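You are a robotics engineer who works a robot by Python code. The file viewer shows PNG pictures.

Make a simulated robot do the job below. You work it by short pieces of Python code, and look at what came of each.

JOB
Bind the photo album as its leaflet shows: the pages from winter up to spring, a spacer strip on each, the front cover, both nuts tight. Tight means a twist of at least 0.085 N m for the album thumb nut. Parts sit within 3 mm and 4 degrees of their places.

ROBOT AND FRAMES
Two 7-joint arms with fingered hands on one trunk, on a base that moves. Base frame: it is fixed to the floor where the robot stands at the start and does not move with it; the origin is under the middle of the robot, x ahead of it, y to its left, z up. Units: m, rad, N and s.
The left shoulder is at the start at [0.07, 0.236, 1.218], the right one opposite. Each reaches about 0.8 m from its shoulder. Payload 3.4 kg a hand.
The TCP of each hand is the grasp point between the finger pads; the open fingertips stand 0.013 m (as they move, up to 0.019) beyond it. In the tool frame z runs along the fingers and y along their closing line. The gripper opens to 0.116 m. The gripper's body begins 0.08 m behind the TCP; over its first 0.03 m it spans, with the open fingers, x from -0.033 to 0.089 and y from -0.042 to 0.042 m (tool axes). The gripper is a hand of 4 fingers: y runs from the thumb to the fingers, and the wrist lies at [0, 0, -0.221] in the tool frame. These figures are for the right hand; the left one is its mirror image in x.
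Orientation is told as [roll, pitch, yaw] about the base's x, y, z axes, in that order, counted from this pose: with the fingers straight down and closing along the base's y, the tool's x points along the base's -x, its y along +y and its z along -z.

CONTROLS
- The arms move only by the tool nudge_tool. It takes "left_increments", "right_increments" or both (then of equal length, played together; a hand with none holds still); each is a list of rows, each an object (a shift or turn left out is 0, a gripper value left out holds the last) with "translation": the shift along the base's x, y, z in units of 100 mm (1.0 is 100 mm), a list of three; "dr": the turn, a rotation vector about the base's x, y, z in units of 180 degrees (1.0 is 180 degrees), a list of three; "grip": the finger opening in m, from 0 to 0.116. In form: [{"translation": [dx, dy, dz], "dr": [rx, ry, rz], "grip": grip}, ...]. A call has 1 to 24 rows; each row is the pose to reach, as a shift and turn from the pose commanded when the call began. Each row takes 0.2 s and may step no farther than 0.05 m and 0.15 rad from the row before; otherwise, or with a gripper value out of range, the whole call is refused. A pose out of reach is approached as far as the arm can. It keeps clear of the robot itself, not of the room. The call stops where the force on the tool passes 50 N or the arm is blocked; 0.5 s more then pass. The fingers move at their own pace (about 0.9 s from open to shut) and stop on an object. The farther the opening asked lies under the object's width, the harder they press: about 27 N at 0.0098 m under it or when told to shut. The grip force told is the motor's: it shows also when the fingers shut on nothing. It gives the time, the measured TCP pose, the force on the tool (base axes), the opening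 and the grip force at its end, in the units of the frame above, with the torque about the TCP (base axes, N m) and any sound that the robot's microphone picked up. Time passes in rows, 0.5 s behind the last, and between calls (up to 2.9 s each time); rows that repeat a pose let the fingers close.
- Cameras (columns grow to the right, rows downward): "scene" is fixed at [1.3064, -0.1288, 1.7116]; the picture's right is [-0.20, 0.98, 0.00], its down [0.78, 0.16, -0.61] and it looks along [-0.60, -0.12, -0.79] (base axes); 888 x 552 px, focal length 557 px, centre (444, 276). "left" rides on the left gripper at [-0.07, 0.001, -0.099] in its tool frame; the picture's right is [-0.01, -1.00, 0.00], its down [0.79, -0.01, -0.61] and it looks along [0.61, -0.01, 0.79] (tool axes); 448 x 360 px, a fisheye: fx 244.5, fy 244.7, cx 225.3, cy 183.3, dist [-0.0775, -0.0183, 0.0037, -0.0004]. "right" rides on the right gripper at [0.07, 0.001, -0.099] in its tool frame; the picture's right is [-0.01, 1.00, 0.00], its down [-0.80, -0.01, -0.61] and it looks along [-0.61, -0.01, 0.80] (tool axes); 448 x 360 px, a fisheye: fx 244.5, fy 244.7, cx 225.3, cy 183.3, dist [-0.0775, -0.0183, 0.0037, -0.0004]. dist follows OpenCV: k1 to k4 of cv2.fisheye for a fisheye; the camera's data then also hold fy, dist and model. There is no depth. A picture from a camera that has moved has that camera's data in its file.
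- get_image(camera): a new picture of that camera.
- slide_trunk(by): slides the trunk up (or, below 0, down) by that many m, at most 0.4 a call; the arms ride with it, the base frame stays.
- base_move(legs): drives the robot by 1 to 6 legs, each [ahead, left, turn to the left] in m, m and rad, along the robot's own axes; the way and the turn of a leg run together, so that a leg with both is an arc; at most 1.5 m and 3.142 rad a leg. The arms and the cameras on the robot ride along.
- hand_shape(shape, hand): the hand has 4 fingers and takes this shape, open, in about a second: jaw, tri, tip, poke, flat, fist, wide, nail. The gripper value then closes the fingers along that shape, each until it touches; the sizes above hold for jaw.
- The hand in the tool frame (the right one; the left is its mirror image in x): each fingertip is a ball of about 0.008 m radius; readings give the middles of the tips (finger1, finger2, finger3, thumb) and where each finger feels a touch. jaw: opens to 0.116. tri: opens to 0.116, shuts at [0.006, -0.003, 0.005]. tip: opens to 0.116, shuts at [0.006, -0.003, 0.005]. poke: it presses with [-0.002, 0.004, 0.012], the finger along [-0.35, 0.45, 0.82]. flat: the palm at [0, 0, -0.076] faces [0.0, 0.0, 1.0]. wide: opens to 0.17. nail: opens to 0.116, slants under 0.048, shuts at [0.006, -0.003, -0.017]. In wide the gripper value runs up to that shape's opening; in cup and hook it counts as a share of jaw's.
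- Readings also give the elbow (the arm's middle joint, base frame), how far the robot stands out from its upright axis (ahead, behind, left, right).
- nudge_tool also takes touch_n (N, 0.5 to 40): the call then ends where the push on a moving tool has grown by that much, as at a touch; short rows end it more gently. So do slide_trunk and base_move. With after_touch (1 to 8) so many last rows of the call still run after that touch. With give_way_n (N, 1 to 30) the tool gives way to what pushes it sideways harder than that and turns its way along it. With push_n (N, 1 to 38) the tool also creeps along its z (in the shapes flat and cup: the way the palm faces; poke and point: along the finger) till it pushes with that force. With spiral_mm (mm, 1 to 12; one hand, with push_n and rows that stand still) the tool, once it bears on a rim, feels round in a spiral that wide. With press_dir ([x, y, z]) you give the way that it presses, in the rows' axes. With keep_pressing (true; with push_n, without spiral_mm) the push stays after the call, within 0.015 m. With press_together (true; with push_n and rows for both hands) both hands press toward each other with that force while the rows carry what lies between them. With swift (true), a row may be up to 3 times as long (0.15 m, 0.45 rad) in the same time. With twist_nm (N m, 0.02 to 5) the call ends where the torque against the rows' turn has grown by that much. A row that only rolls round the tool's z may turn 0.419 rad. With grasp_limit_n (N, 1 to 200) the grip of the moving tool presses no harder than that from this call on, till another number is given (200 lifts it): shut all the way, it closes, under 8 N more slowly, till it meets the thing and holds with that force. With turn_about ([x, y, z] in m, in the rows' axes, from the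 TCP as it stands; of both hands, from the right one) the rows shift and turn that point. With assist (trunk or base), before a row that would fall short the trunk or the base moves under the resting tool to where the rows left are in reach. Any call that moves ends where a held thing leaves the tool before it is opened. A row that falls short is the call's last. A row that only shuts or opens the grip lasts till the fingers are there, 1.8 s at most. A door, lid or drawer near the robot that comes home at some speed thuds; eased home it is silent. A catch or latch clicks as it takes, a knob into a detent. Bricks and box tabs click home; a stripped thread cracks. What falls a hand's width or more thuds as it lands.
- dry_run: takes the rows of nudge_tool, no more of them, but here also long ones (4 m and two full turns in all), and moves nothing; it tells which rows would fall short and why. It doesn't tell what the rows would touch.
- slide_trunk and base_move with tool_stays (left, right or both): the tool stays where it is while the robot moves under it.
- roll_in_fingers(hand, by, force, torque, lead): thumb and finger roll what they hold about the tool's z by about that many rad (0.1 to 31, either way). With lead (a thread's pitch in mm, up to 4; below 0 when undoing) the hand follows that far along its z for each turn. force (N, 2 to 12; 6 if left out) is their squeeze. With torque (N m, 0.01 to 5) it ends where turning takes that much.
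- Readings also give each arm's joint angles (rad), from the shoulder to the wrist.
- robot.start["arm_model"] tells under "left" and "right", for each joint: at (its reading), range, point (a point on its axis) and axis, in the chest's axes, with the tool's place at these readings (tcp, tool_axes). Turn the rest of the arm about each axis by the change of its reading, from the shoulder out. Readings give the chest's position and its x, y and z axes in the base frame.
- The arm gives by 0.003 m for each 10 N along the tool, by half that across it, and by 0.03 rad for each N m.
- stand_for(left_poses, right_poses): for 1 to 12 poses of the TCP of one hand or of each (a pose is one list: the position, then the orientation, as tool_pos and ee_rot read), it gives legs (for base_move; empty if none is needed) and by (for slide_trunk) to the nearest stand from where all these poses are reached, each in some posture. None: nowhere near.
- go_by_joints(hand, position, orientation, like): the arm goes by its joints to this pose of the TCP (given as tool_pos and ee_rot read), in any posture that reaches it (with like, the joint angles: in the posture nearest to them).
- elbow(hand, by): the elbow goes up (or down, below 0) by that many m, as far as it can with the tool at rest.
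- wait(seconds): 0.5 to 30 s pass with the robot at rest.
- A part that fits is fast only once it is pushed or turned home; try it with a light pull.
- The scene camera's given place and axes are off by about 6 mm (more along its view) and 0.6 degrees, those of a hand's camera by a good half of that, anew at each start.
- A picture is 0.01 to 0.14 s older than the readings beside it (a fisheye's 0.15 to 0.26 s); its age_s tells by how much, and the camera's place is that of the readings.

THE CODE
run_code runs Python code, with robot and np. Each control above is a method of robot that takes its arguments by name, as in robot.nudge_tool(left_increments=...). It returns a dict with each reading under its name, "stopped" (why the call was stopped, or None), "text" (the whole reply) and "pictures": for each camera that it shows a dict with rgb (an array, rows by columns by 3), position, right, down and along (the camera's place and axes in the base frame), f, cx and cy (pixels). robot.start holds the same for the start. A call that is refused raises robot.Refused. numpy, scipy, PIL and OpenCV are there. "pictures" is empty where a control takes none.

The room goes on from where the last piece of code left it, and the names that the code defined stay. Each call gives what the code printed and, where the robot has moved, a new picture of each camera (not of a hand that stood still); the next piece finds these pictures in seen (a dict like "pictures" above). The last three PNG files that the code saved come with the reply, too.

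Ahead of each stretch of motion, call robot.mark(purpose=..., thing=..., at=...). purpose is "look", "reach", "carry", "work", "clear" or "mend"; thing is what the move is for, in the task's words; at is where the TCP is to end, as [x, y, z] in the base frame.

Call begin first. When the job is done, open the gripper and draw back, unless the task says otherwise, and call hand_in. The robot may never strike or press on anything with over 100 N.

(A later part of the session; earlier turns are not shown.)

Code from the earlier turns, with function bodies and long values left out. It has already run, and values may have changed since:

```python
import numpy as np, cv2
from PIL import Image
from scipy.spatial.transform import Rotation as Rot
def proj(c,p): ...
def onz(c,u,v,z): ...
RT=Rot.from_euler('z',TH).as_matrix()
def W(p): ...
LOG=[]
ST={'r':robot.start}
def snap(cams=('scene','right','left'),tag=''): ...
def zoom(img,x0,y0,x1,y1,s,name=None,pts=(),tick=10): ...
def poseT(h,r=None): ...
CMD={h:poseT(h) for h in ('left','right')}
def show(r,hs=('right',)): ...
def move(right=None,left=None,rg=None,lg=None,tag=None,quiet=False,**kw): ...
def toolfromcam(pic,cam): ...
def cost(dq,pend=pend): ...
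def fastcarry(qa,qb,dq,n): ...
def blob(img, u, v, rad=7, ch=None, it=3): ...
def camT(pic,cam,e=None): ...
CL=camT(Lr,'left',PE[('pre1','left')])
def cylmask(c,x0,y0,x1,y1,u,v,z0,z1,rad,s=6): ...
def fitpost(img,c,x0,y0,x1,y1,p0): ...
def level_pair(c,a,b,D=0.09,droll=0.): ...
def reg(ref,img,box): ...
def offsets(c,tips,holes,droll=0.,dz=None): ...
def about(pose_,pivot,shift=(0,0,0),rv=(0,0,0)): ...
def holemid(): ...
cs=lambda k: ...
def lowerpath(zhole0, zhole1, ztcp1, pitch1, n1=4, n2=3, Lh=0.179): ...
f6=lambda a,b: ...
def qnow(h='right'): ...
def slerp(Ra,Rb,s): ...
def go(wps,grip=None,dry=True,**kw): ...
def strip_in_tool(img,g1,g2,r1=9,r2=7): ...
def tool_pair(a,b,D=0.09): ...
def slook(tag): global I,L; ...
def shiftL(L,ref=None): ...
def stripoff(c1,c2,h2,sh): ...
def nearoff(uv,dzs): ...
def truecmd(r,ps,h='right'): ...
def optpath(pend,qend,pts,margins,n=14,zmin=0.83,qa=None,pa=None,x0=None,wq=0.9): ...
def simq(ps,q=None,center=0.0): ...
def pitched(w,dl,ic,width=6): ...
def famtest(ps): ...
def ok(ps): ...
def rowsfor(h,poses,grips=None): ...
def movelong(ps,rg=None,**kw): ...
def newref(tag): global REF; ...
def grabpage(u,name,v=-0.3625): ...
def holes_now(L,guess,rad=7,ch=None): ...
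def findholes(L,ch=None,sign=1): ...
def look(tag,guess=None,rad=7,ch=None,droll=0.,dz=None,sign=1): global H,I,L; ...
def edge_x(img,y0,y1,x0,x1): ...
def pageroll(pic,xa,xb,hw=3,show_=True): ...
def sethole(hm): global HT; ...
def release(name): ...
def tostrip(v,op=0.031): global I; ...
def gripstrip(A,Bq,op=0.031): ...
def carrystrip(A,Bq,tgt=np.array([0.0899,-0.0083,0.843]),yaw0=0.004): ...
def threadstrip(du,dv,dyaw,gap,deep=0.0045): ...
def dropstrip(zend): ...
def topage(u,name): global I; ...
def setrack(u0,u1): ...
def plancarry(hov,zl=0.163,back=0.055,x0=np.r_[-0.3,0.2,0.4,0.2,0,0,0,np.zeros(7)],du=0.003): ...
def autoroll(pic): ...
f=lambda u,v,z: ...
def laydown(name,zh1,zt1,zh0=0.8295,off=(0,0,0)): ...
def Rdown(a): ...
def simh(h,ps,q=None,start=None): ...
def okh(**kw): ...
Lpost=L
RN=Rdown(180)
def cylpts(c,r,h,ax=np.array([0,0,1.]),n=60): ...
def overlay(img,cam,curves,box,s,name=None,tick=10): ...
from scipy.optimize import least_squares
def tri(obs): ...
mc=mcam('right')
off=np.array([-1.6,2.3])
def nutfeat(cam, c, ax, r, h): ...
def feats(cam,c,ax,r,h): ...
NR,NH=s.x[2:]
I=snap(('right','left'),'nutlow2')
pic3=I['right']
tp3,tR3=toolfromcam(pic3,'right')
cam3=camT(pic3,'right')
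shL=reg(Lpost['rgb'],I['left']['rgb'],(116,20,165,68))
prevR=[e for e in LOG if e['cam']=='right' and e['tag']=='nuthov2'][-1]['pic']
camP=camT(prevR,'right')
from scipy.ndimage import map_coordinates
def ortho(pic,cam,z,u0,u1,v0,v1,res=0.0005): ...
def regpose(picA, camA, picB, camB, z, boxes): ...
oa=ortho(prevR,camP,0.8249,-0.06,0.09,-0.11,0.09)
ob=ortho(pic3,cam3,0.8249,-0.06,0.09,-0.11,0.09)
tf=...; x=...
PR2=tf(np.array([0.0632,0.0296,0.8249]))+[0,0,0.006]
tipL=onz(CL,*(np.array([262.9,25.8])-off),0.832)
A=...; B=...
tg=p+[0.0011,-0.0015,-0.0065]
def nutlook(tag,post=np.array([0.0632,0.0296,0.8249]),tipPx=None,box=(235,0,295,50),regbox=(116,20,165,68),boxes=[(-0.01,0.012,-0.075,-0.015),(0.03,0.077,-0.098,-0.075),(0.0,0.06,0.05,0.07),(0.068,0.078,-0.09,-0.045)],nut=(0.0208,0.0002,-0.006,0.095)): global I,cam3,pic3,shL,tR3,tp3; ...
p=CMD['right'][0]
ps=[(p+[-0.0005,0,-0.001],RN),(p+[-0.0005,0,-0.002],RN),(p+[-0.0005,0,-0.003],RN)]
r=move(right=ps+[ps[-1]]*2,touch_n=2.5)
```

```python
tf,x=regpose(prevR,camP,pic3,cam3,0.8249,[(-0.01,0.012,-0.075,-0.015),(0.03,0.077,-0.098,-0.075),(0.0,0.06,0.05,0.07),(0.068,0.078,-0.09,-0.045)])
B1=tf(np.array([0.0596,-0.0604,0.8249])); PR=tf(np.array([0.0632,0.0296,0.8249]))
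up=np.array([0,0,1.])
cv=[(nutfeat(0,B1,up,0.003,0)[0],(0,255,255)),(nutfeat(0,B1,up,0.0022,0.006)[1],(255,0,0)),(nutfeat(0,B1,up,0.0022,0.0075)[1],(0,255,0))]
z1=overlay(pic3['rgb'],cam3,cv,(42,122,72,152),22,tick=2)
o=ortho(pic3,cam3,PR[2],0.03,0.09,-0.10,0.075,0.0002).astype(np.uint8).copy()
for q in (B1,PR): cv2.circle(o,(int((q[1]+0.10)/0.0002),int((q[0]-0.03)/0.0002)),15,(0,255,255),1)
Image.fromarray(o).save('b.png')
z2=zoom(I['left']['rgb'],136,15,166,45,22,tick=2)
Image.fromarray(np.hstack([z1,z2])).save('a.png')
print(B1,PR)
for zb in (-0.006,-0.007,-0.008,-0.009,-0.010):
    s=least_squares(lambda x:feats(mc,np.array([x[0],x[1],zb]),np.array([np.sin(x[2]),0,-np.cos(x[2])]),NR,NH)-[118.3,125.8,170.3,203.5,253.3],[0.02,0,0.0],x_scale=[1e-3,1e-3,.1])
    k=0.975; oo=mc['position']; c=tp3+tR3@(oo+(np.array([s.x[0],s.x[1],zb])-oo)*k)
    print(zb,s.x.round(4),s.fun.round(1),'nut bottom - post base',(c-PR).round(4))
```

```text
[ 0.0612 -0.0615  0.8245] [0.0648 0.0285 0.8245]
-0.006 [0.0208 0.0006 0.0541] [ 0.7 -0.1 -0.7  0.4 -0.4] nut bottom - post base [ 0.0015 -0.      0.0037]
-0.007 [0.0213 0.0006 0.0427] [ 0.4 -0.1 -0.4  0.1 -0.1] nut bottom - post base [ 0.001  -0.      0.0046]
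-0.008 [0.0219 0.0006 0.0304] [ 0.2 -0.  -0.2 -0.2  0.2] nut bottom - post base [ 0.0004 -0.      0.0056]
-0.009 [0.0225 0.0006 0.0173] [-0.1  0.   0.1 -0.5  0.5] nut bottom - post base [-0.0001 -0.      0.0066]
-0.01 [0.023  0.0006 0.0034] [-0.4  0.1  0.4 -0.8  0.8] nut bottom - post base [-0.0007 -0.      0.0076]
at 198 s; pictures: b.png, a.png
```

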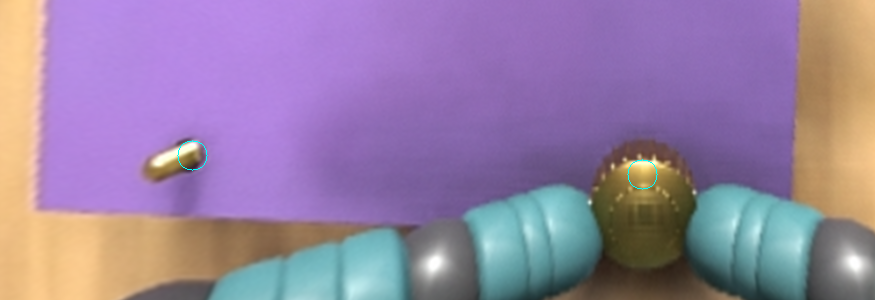

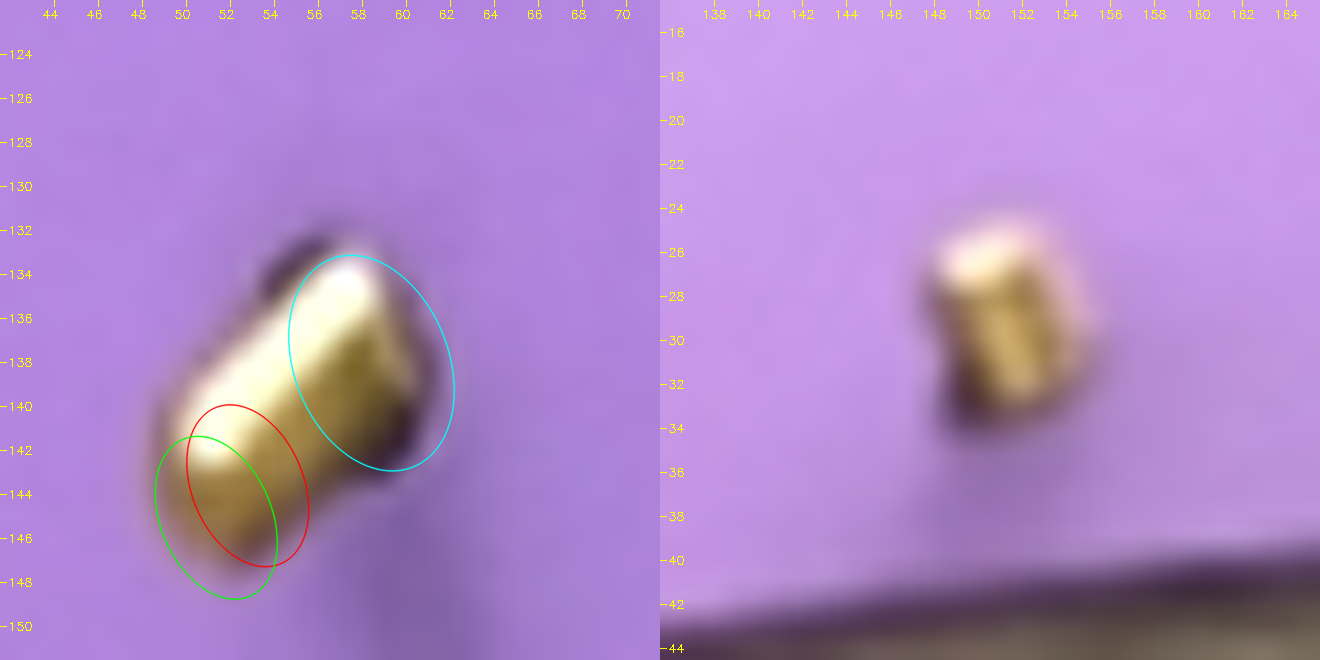

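```python
robot.mark(purpose='work',thing='thumb nut',at=W([0.086,0.029,0.816]).tolist())
r0=ST['r']
r=robot.roll_in_fingers(hand='right',by=0.6,force=6,torque=0.06,lead=1.0); ST['r']=r; show(r); print(r['right_fingertips']); print(r['text'][:300]); print(r['text'][-400:])
nutlook('roll1',nut=(0.0216,0.0006,-0.0075,0.03))
```

```text
t 214.5 stopped the grip shut on nothing
right pos [0.0862 0.03   0.8201] err mm [2.5 3.3 1.6] rot err [ 0.0027  0.0099 -0.1334] F [ 1.  -0.3 -0.5] M [-0.004  0.02   0.   ] w 0.0 gf 13.2 
   q [0.775, 0.312, -1.511, 2.0, -2.34, 1.702, 1.747] elbow [-0.217  0.037  1.027] chest z 1.2171
  * left_mean force [-0.09, -0.1, 0.06]
  * right_mean force [1.21, 0.31, -0.03]
  * fingers rolled 0.349
  * strokes 2
[[0.0192, 0.0067, -0.0177], [-0.0192, 0.0047, -0.0175], [-0.0192, -0.0048, -0.0181], [0.0185, -0.0036, -0.0172]]
time: 214.5
left_tool_pos: [0.9138, -0.1591, 0.8536]
left_ee_rot: [0.003, -0.773, 2.916]
left_ft_force: [-0.2, -0.7, 0.0]
left_mean force: [-0.09, -0.1, 0.06]
left_wrist_torque: [0.02, -0.01, -0.02]
left_width: 0.1158
left_gripper_force: 0.2
left_shape: jaw
left_fingertips: [[-0.0193, 0.066, 0.0051]
.511, 2.0, -2.34, 1.702, 1.747]
right_elbow: [0.5302, -0.0308, 1.0267]
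trunk travel left (down, up): [-0.724, 0.216]
robot x, y, heading: [0.8719, 0.1572, -1.797]
stands out: [0.376, 0.263, 0.556, 0.345]
chest position: [0.8741, 0.1557, 1.2171]
chest axes: [[-0.22, -0.9755, -0.0018], [0.9755, -0.22, -0.0012], [0.0008, -0.002, 1.0]]
fingers rolled: 0.349
strokes: 2
stopped: the grip shut on nothing
left shift [0.5  0.72] reg [-0.0016 -0.0018 -0.0084  0.0364] nut-post [0.0058 0.0036 0.007 ]
at 215 s; pictures: scene, right, a.png
```

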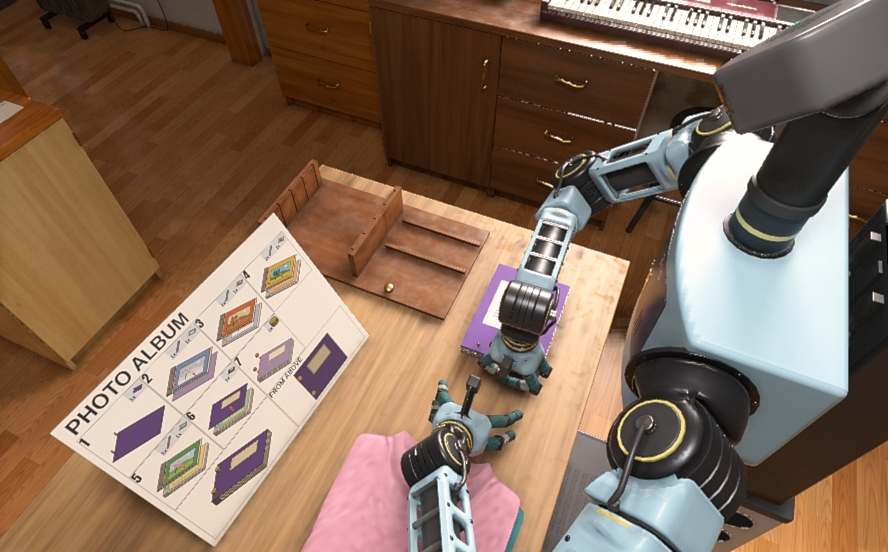

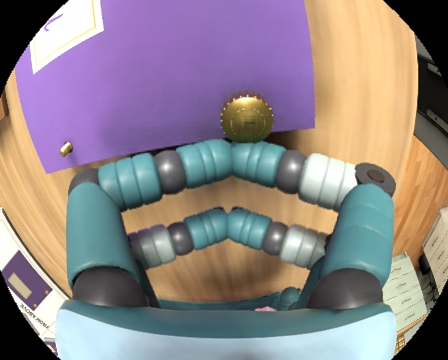

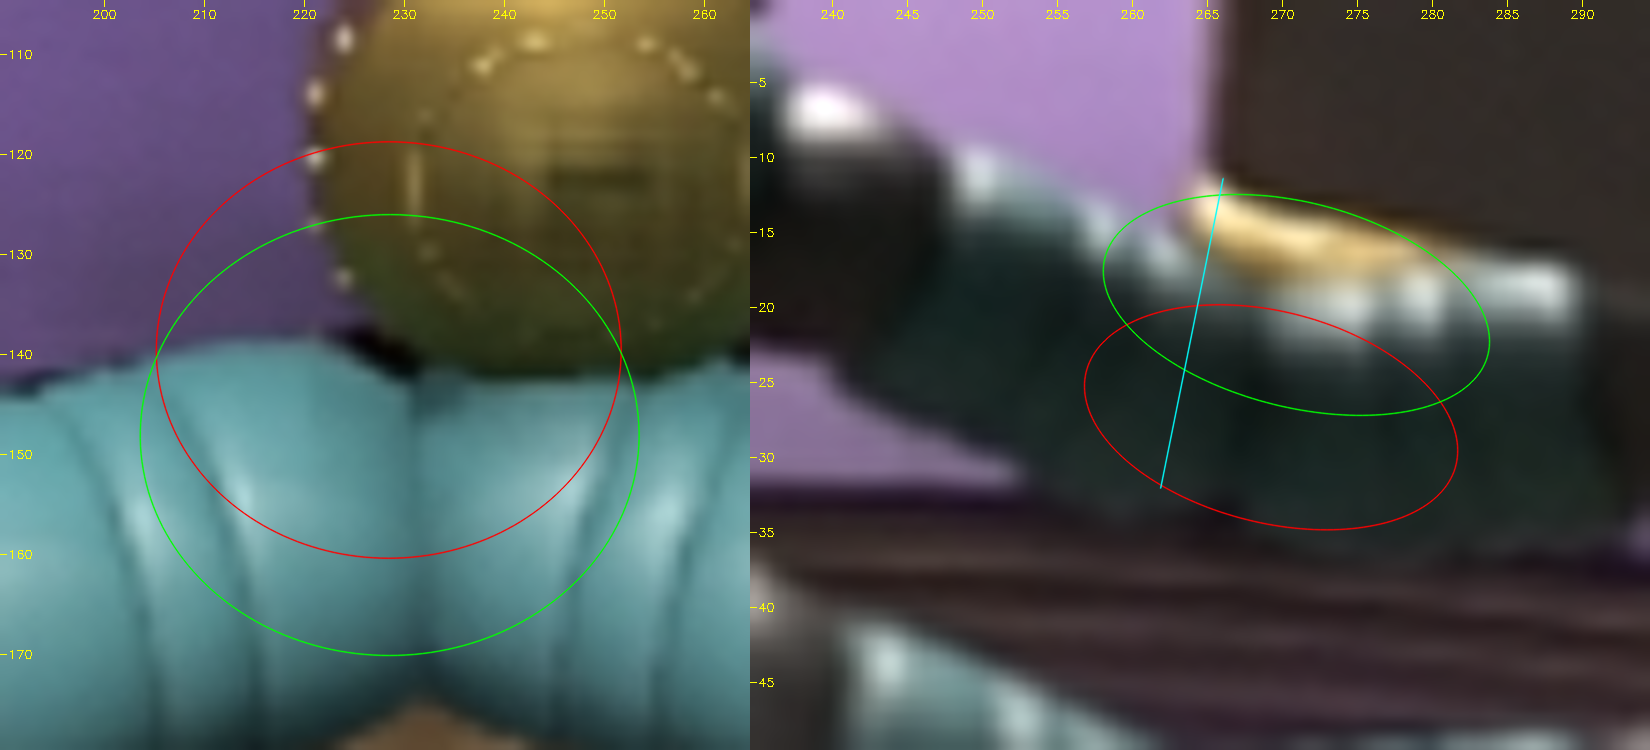

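```python
I=snap(('right','left','scene'),'afterroll'); pic3=I['right']; cam3=camT(pic3,'right'); tp3,tR3=toolfromcam(pic3,'right')
zoom(I['left']['rgb'],110,0,330,90,7,'a.png'); zoom(pic3['rgb'],30,60,330,200,5,'b.png')
S0=[e for e in LOG if e['cam']=='scene'][0]['pic']
Image.fromarray(np.hstack([zoom(S0['rgb'],430,240,600,420,4),zoom(I['scene']['rgb'],430,240,600,420,4)])).save('c.png')
print(tp3,Rot.from_matrix(tR3@RN.T).as_rotvec())
```

```text
[0.0887 0.0279 0.8195] [ 0.003   0.0095 -0.134 ]
at 215 s; pictures: a.png, b.png, c.png
```

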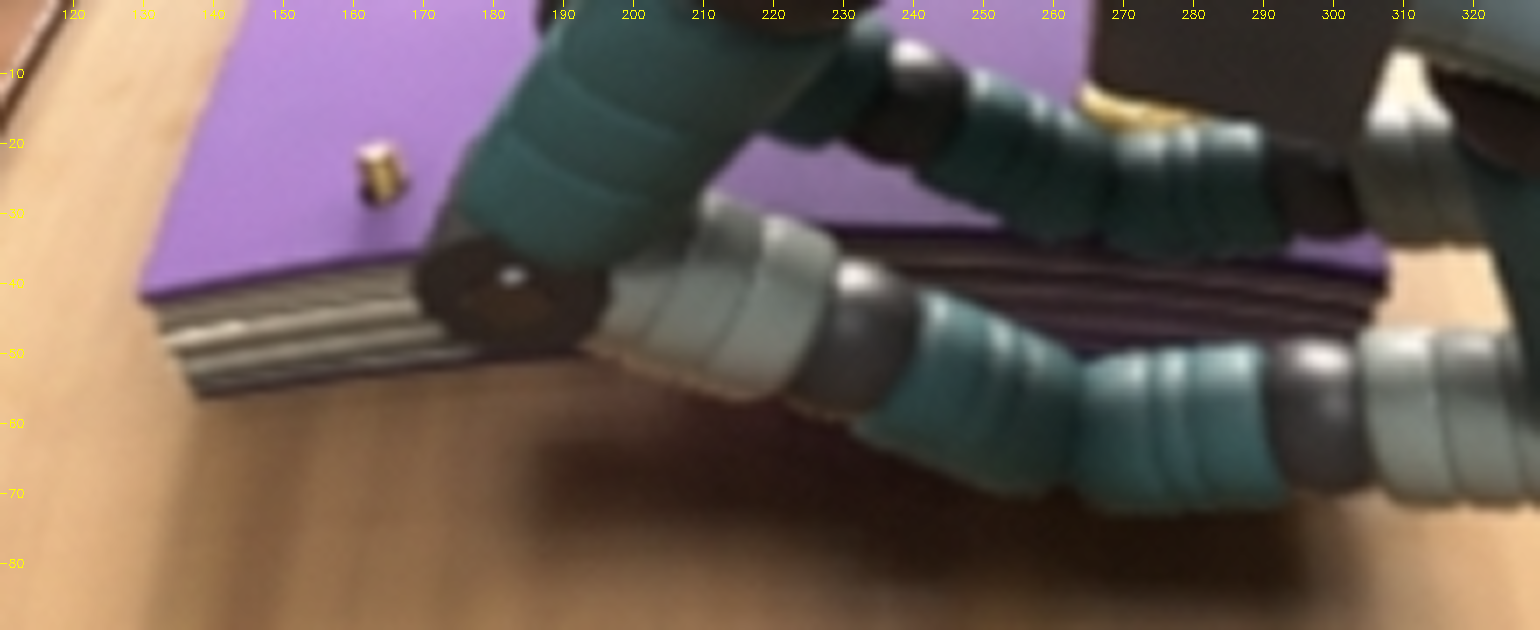

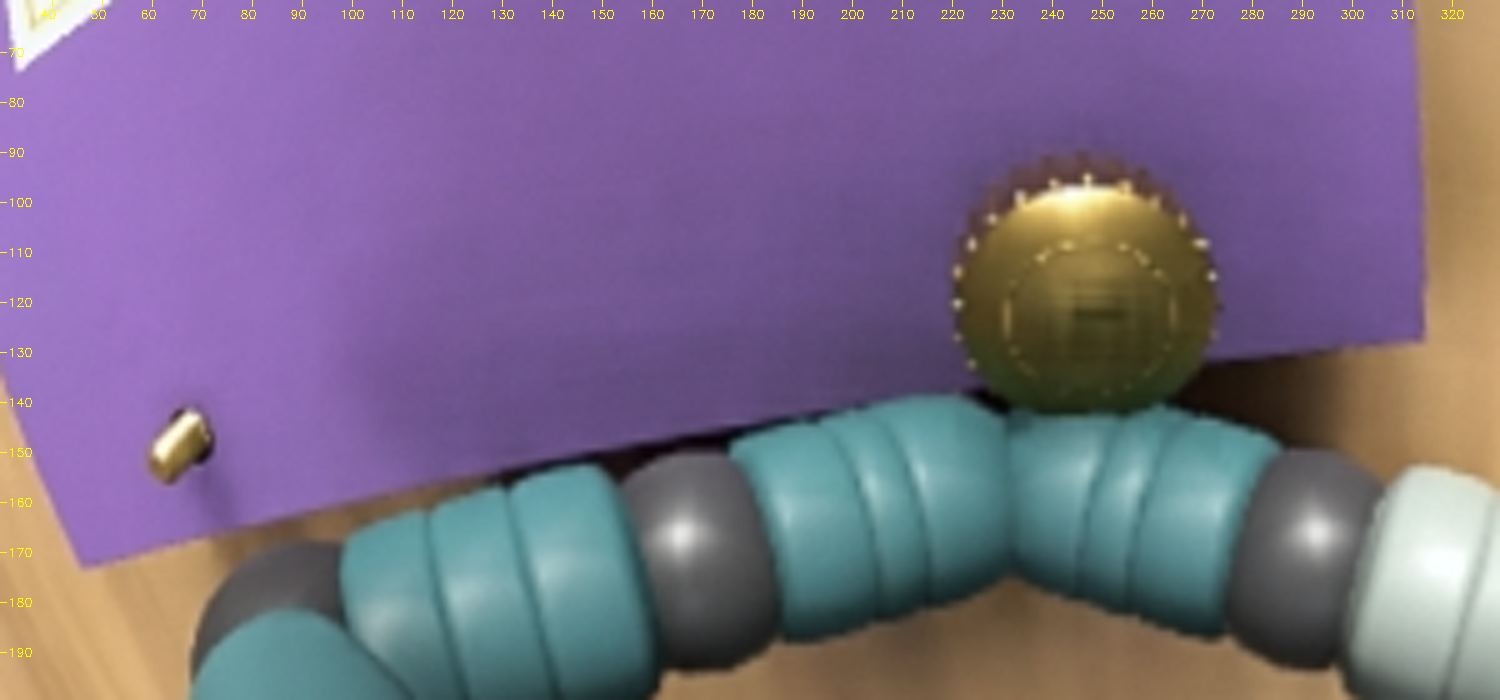

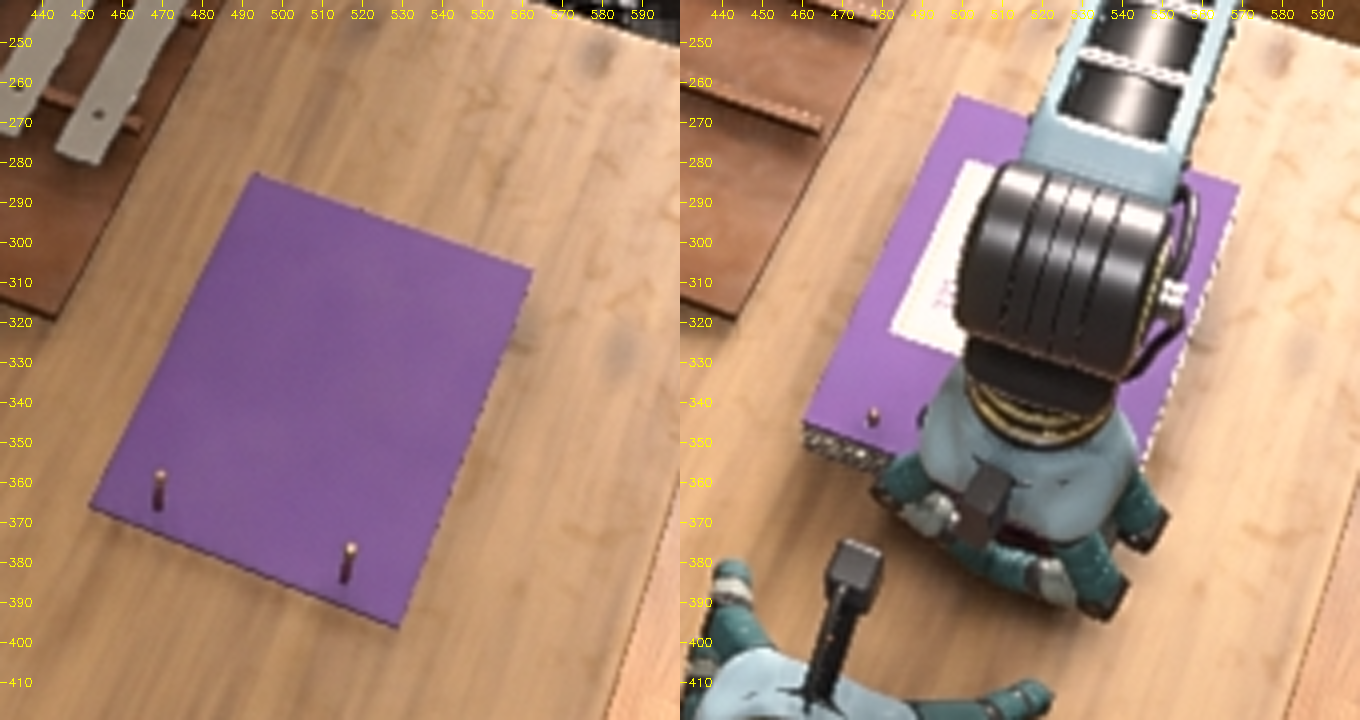

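```python
P1L=onz(CL,*(np.array([163.3,21.8])+[-0.3,1.4]-off),0.832); print('post1 left',P1L)
s=least_squares(lambda x:feats(mc,np.array(x),np.array([0,0,-1.]),NR,NH)[[0,1,3,4]]-[89.8,95.5,220.3,273.6],[0.033,0.007,-0.008],x_scale=1e-3); print(s.x.round(4),s.fun.round(1))
cn=s.x
A,B=nutfeat(mc,cn,np.array([0,0,-1.]),NR,NH)
overlay(pic3['rgb'],mc,[(A,(255,0,0)),(B,(0,255,0))],(205,75,290,160),10,'a.png')
a_,b_=level_pair(cam3,(48.0-2.3,173.4),(314.3,127.6),D=0.15); print('spine corners',a_,b_, 'cover in tool z',tp3[2]-a_[2], 'nut bottom over cover',tp3[2]-cn[2]-a_[2])
pr,Rr=poseT('right'); 
CMD['right']=(pr-[0.0023,0.0028,0.0012],Rot.from_rotvec([-0.002,-0.003,0]).as_matrix()@Rr)
C=CMD['right'][0]+CMD['right'][1]@(mc['position']+(cn-mc['position'])*0.985); print('CMD',CMD['right'][0],'nut axis',C)
PIN=np.array([0.019,0,0])
def npose(C,a,z): R=Rdown(a); p=np.r_[C[:2],z]-R@PIN; return p,R
ps=[npose(C,a,0.817) for a in np.arange(180,436,8)]
print(okh(right=ps[:24])); print(okh(right=[npose(C,a,0.817) for a in np.arange(180,436,16)]))
print(okh(right=[npose(C,a,0.817) for a in np.arange(170,104,-8)]))
```

```text
post1 left [ 0.0539 -0.0479  0.832 ]
[ 0.0344  0.0073 -0.0086] [-0.  0.  0. -0.]
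spine corners [ 0.0682 -0.0808  0.8257] [0.0659 0.0692 0.8257] cover in tool z -0.006154538270406462 nut bottom over cover 0.002468764438201987
CMD [0.0839 0.0272 0.8189] nut axis [0.0504 0.039  0.8291]
ok
ok
ok
at 215 s; pictures: scene, a.png
```

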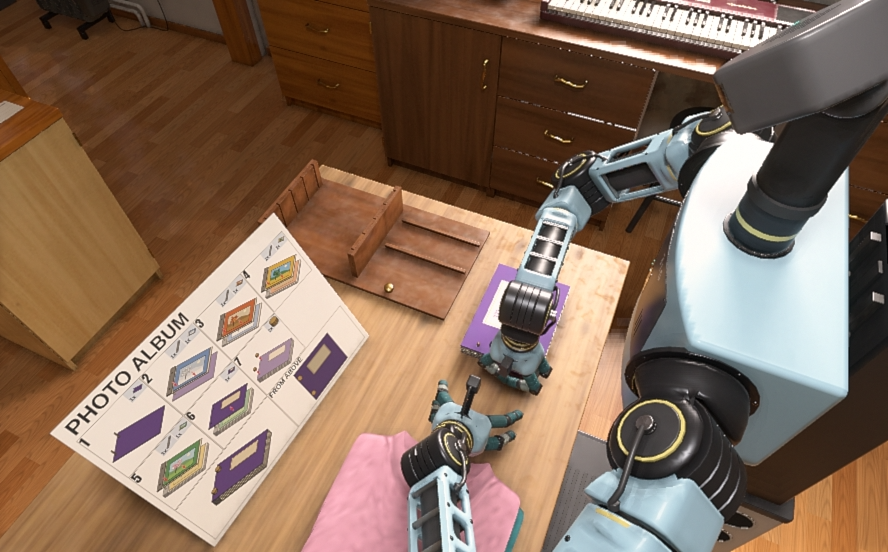

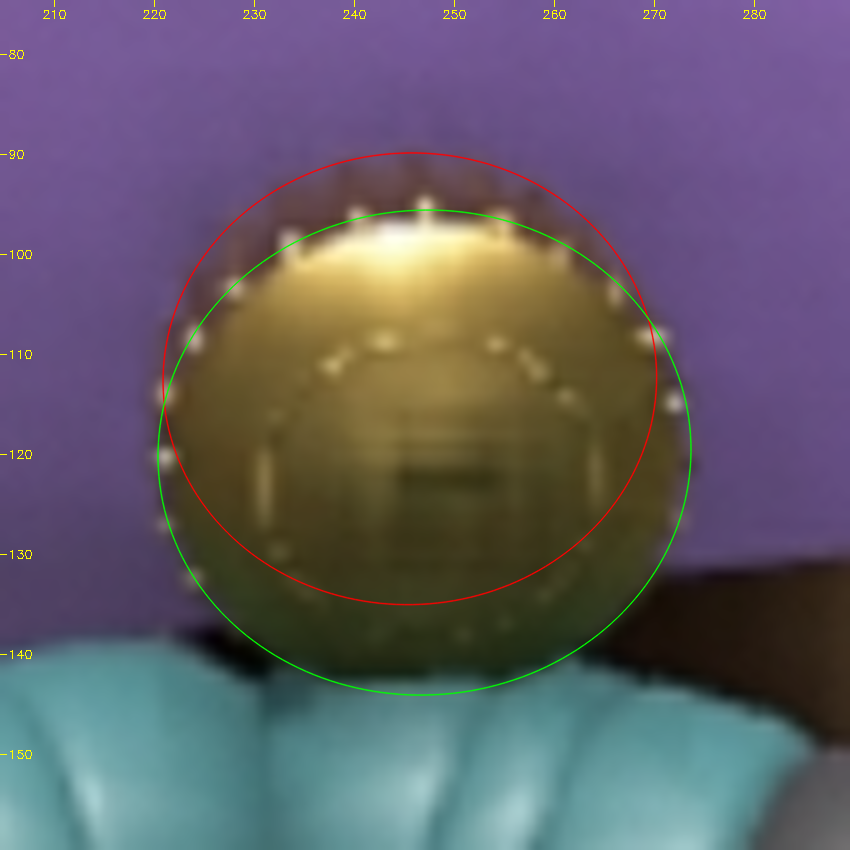

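```python
p0,R0c=CMD['right']; C=p0+R0c@cn; a0=np.degrees(np.arctan2(R0c[1,0],R0c[0,0]))%360; print(C,a0)
zt=0.8182
ps=[(p0+[0.002,0,0],R0c)]*2
pin0=p0+[0.002,0,0]+R0c@PIN
angs=a0+np.cumsum([4,10,16,21,23,23,23,23,23,23,23,21,14,6]); 
for i,a_ in enumerate(angs):
    f=min(1,(i+1)/3); ps.append(npose(pin0+(C-pin0)*f,a_,p0[2]+(zt-p0[2])*f))
print(angs[-1],okh(right=ps))
robot.mark(purpose='mend',thing='thumb nut',at=W(ps[-1][0]).tolist())
r=move(right=ps,rg=[0.034]*(len(ps)-3)+[0.028]*3,swift=True); ANG=angs[-1]; print(r['right_fingertips'])
I=snap(('right','left'),'wound1'); pic3=I['right']
A,B=nutfeat(mc,np.array([0.019,0,-0.0093]),np.array([0,0,-1.]),NR,NH)
overlay(pic3['rgb'],mc,[(A,(255,0,0)),(B,(0,255,0))],(170,100,285,200),10,'a.png'); zoom(I['left']['rgb'],110,0,330,90,7,'b.png')
```

```text
[0.0509 0.039  0.8278] 172.35923797987255
425.35923797987255 ok
t 218.2 stopped None
right pos [0.0437 0.0233 0.8193] err mm [0.7 1.5 1.1] rot err [ 0.0036  0.0006 -0.0045] F [-0.1 -0.2 -0.8] M [ 0.02   0.004 -0.02 ] w 0.029 gf 0.0 
   q [1.538, 0.281, -2.159, 2.105, -1.932, 1.084, -2.353] elbow [-0.214 -0.042  1.192] chest z 1.2171
  * right joints allow a turn about the tool's z of [6.109, -0.698]
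[[0.0193, 0.0219, -0.0167], [-0.019, 0.0221, -0.0176], [-0.019, -0.0225, -0.018], [0.0194, -0.0226, -0.0173]]
at 218 s; pictures: scene, right, a.png, b.png
```

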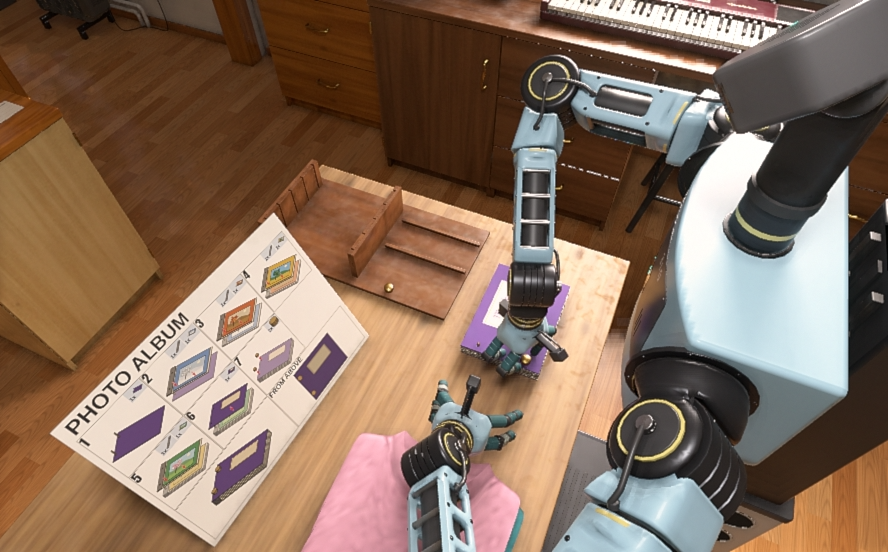

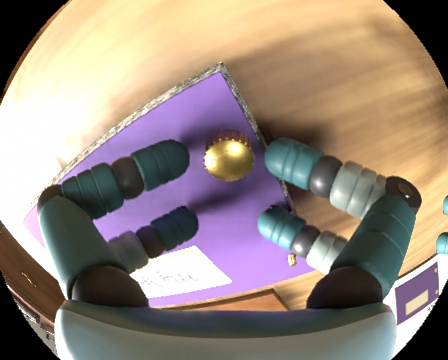

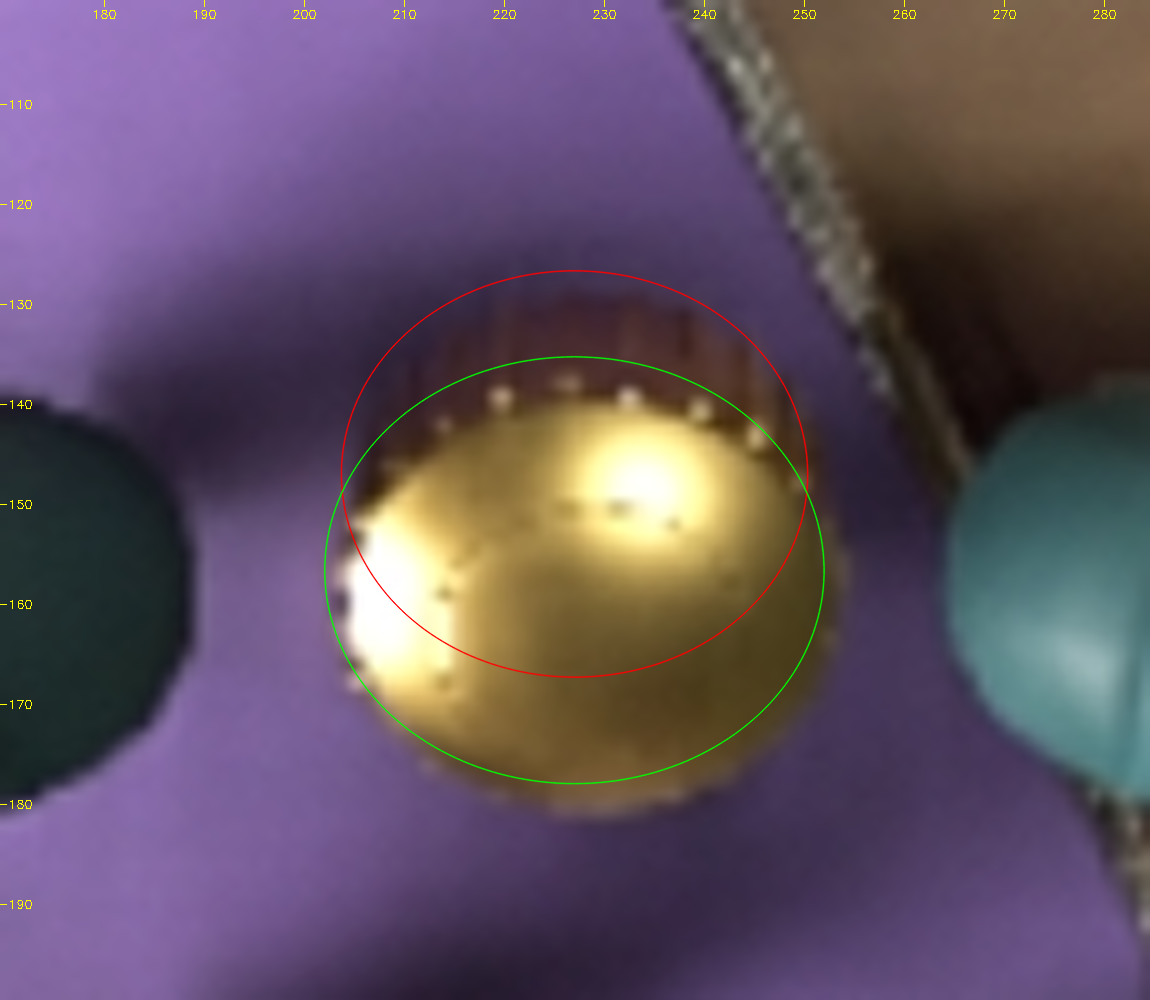

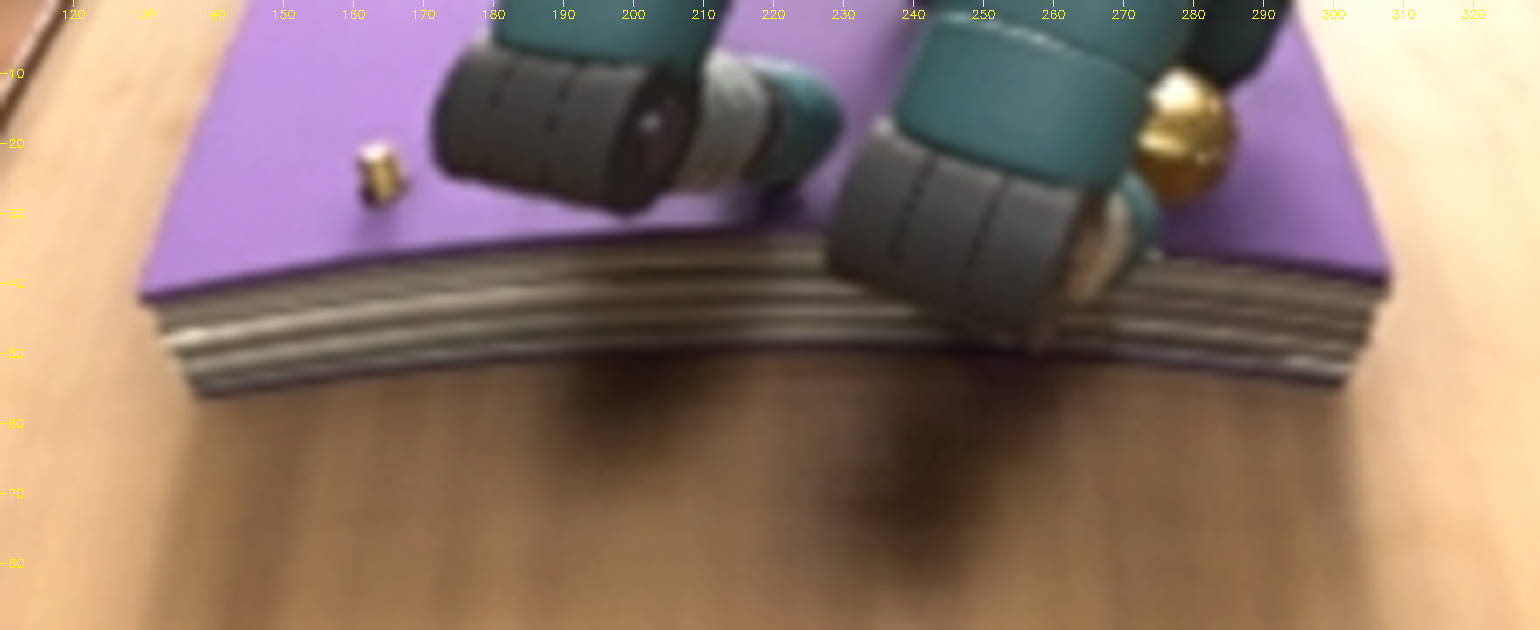

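```python
Lturn=I['left']
robot.mark(purpose='work',thing='thumb nut',at=W(npose(C,120,0.8172)[0]).tolist())
r=move(right=[CMD['right']],rg=[0.0],grasp_limit_n=8); print(r['right_fingertips'])
def turnrows(steps,dz=0.):
    th=np.cumsum(steps); return [dict(translation=[0,0,float(dz*10*t/th[-1])],dr=[0,0,float(-t/180)]) for t in th]
def turn(steps,piv,dz=0.,**kw):
    global ANG
    p,R=CMD['right']; v=R@np.array([piv[0],piv[1],0])
    r=robot.nudge_tool(right_increments=turnrows(steps,dz),turn_about=(RT@v).tolist(),**kw); ST['r']=r
    tot=sum(steps); done=tot
    if r['stopped']:
        Rm=poseT('right',r)[1]; am=np.degrees(np.arctan2(Rm[1,0],Rm[0,0])); cands=[ANG-(am+360*k) for k in range(-1,3)]
        lo,hi=min(0,tot),max(0,tot); done=min(cands,key=lambda d:max(lo-d,d-hi,0))
    ANG-=done; Rn=Rdown(ANG); CMD['right']=(p+v-Rn@np.array([piv[0],piv[1],0])+[0,0,dz*done/tot],Rn)
    show(r); print('ANG',ANG); return r
steps=[6,12]+[17]*16+[10,5]
try:
    r=turn(steps,(0.018,0.0003),dz=-0.001,twist_nm=0.06)
except robot.Refused as e:
    print('refused',e)
print(r['right_fingertips'])
I=snap(('right','left'),'turn1'); pic3=I['right']
overlay(pic3['rgb'],mc,[(A,(255,0,0)),(B,(0,255,0))],(170,100,285,200),10,'a.png'); zoom(I['left']['rgb'],110,0,330,90,7,'b.png')
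```

```text
t 219.4 stopped None
right pos [0.0438 0.0233 0.8193] err mm [0.8 1.5 1.1] rot err [ 0.0045  0.0001 -0.0055] F [-0.   0.2  0.4] M [ 0.026 -0.025  0.01 ] w 0.0099 gf 3.9 
   q [1.538, 0.281, -2.157, 2.107, -1.932, 1.084, -2.351] elbow [-0.214 -0.042  1.192] chest z 1.2171
  * left_mean force [-0.11, -0.12, 0.02]
  * right_mean force [-0.03, 0.44, 0.26]
  * right joints allow a turn about the tool's z of [6.109, -0.698]
[[0.0189, 0.0172, -0.0172], [-0.019, 0.0072, -0.0179], [-0.0196, -0.0072, -0.0172], [0.0196, -0.0168, -0.0171]]
refused row 2 steps farther than a row can; nothing moved
[[0.0189, 0.0172, -0.0172], [-0.019, 0.0072, -0.0179], [-0.0196, -0.0072, -0.0172], [0.0196, -0.0168, -0.0171]]
at 219 s; pictures: scene, right, a.png, b.png
```

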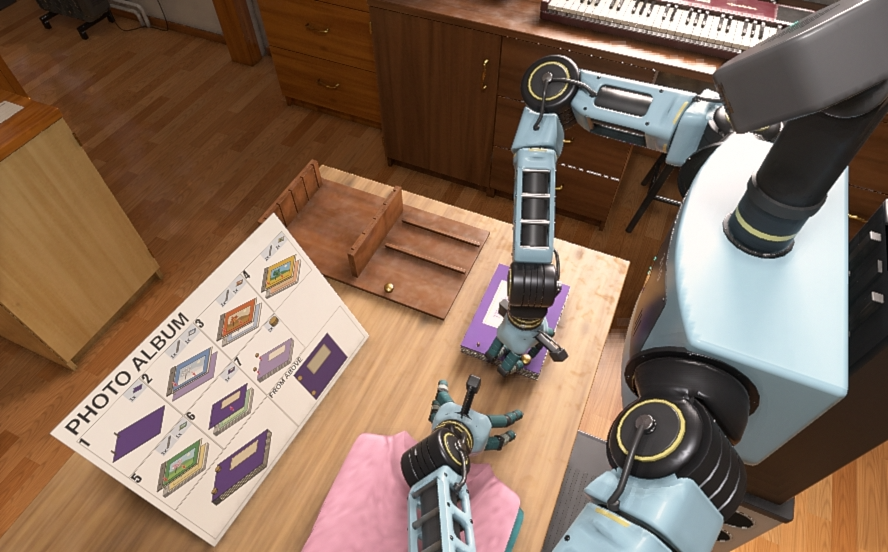

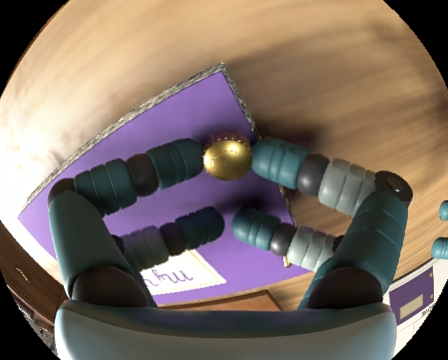

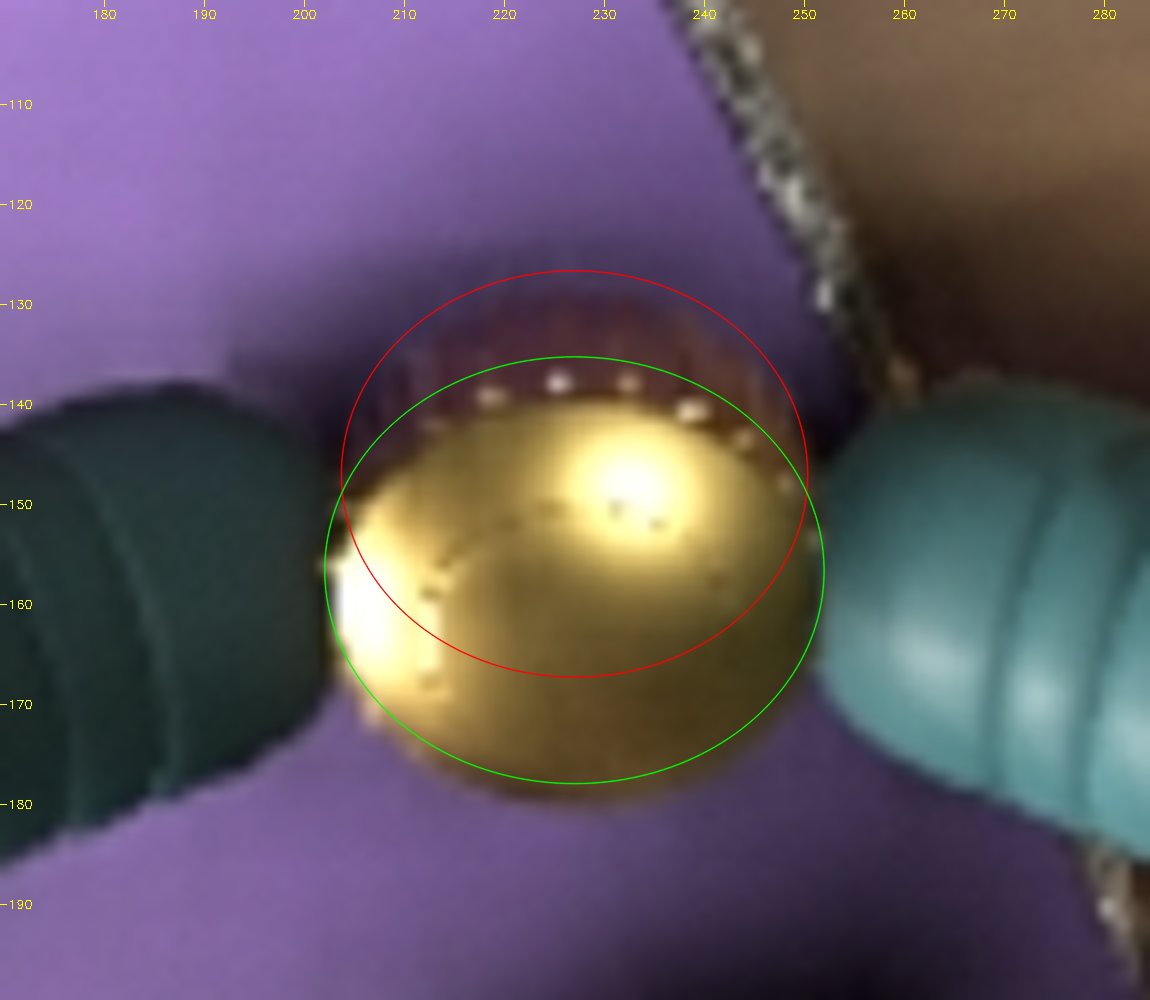

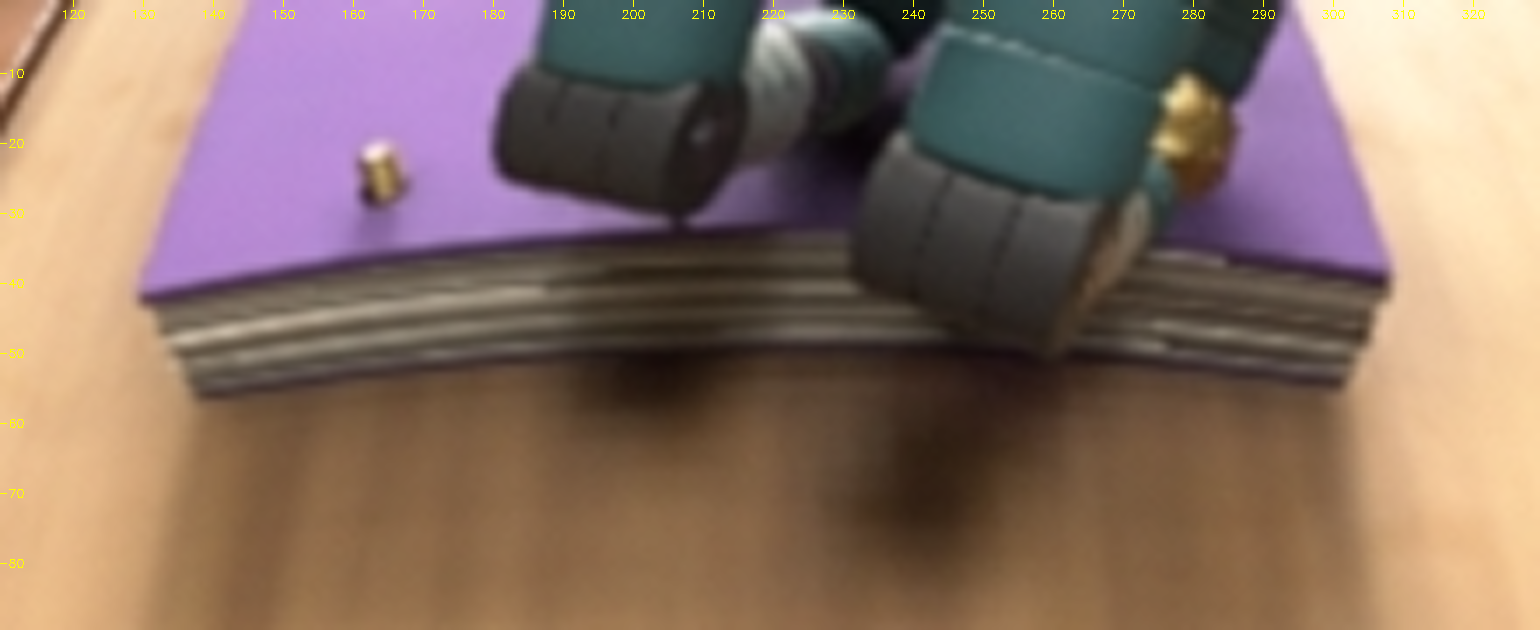

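```python
steps=[5,10]+[14]*20+[10,5]
r=turn(steps,(0.018,0.0002),dz=-0.001,twist_nm=0.06,swift=True)
print(r['right_fingertips'])
I=snap(('right','left'),'turn1'); pic3=I['right']
overlay(pic3['rgb'],mc,[(A,(255,0,0)),(B,(0,255,0))],(170,100,285,200),10,'a.png'); zoom(I['left']['rgb'],110,0,330,90,7,'b.png')
```

```text
t 225.6 stopped None
right pos [0.0614 0.0234 0.8185] err mm [3.2 1.7 1.3] rot err [ 0.0075 -0.0042  0.0018] F [-0.7 -0.5 -0.2] M [-0.026 -0.067  0.07 ] w 0.0075 gf 8.2 
   q [0.625, 0.4, -1.37, 2.061, -2.433, 1.751, 2.611] elbow [-0.243  0.071  1.006] chest z 1.2169
  * right_touch [[0.0184, 0.0091, -0.0183], None, None, [0.0185, -0.0087, -0.0188]]
  * right joints allow a turn about the tool's z of [0.698, -6.109]
ANG 115.35923797987255
[[0.0189, 0.0139, -0.0169], [-0.0185, 0.0064, -0.0178], [-0.0192, -0.0064, -0.0177], [0.0188, -0.014, -0.0177]]
at 226 s; pictures: scene, right, a.png, b.png
```

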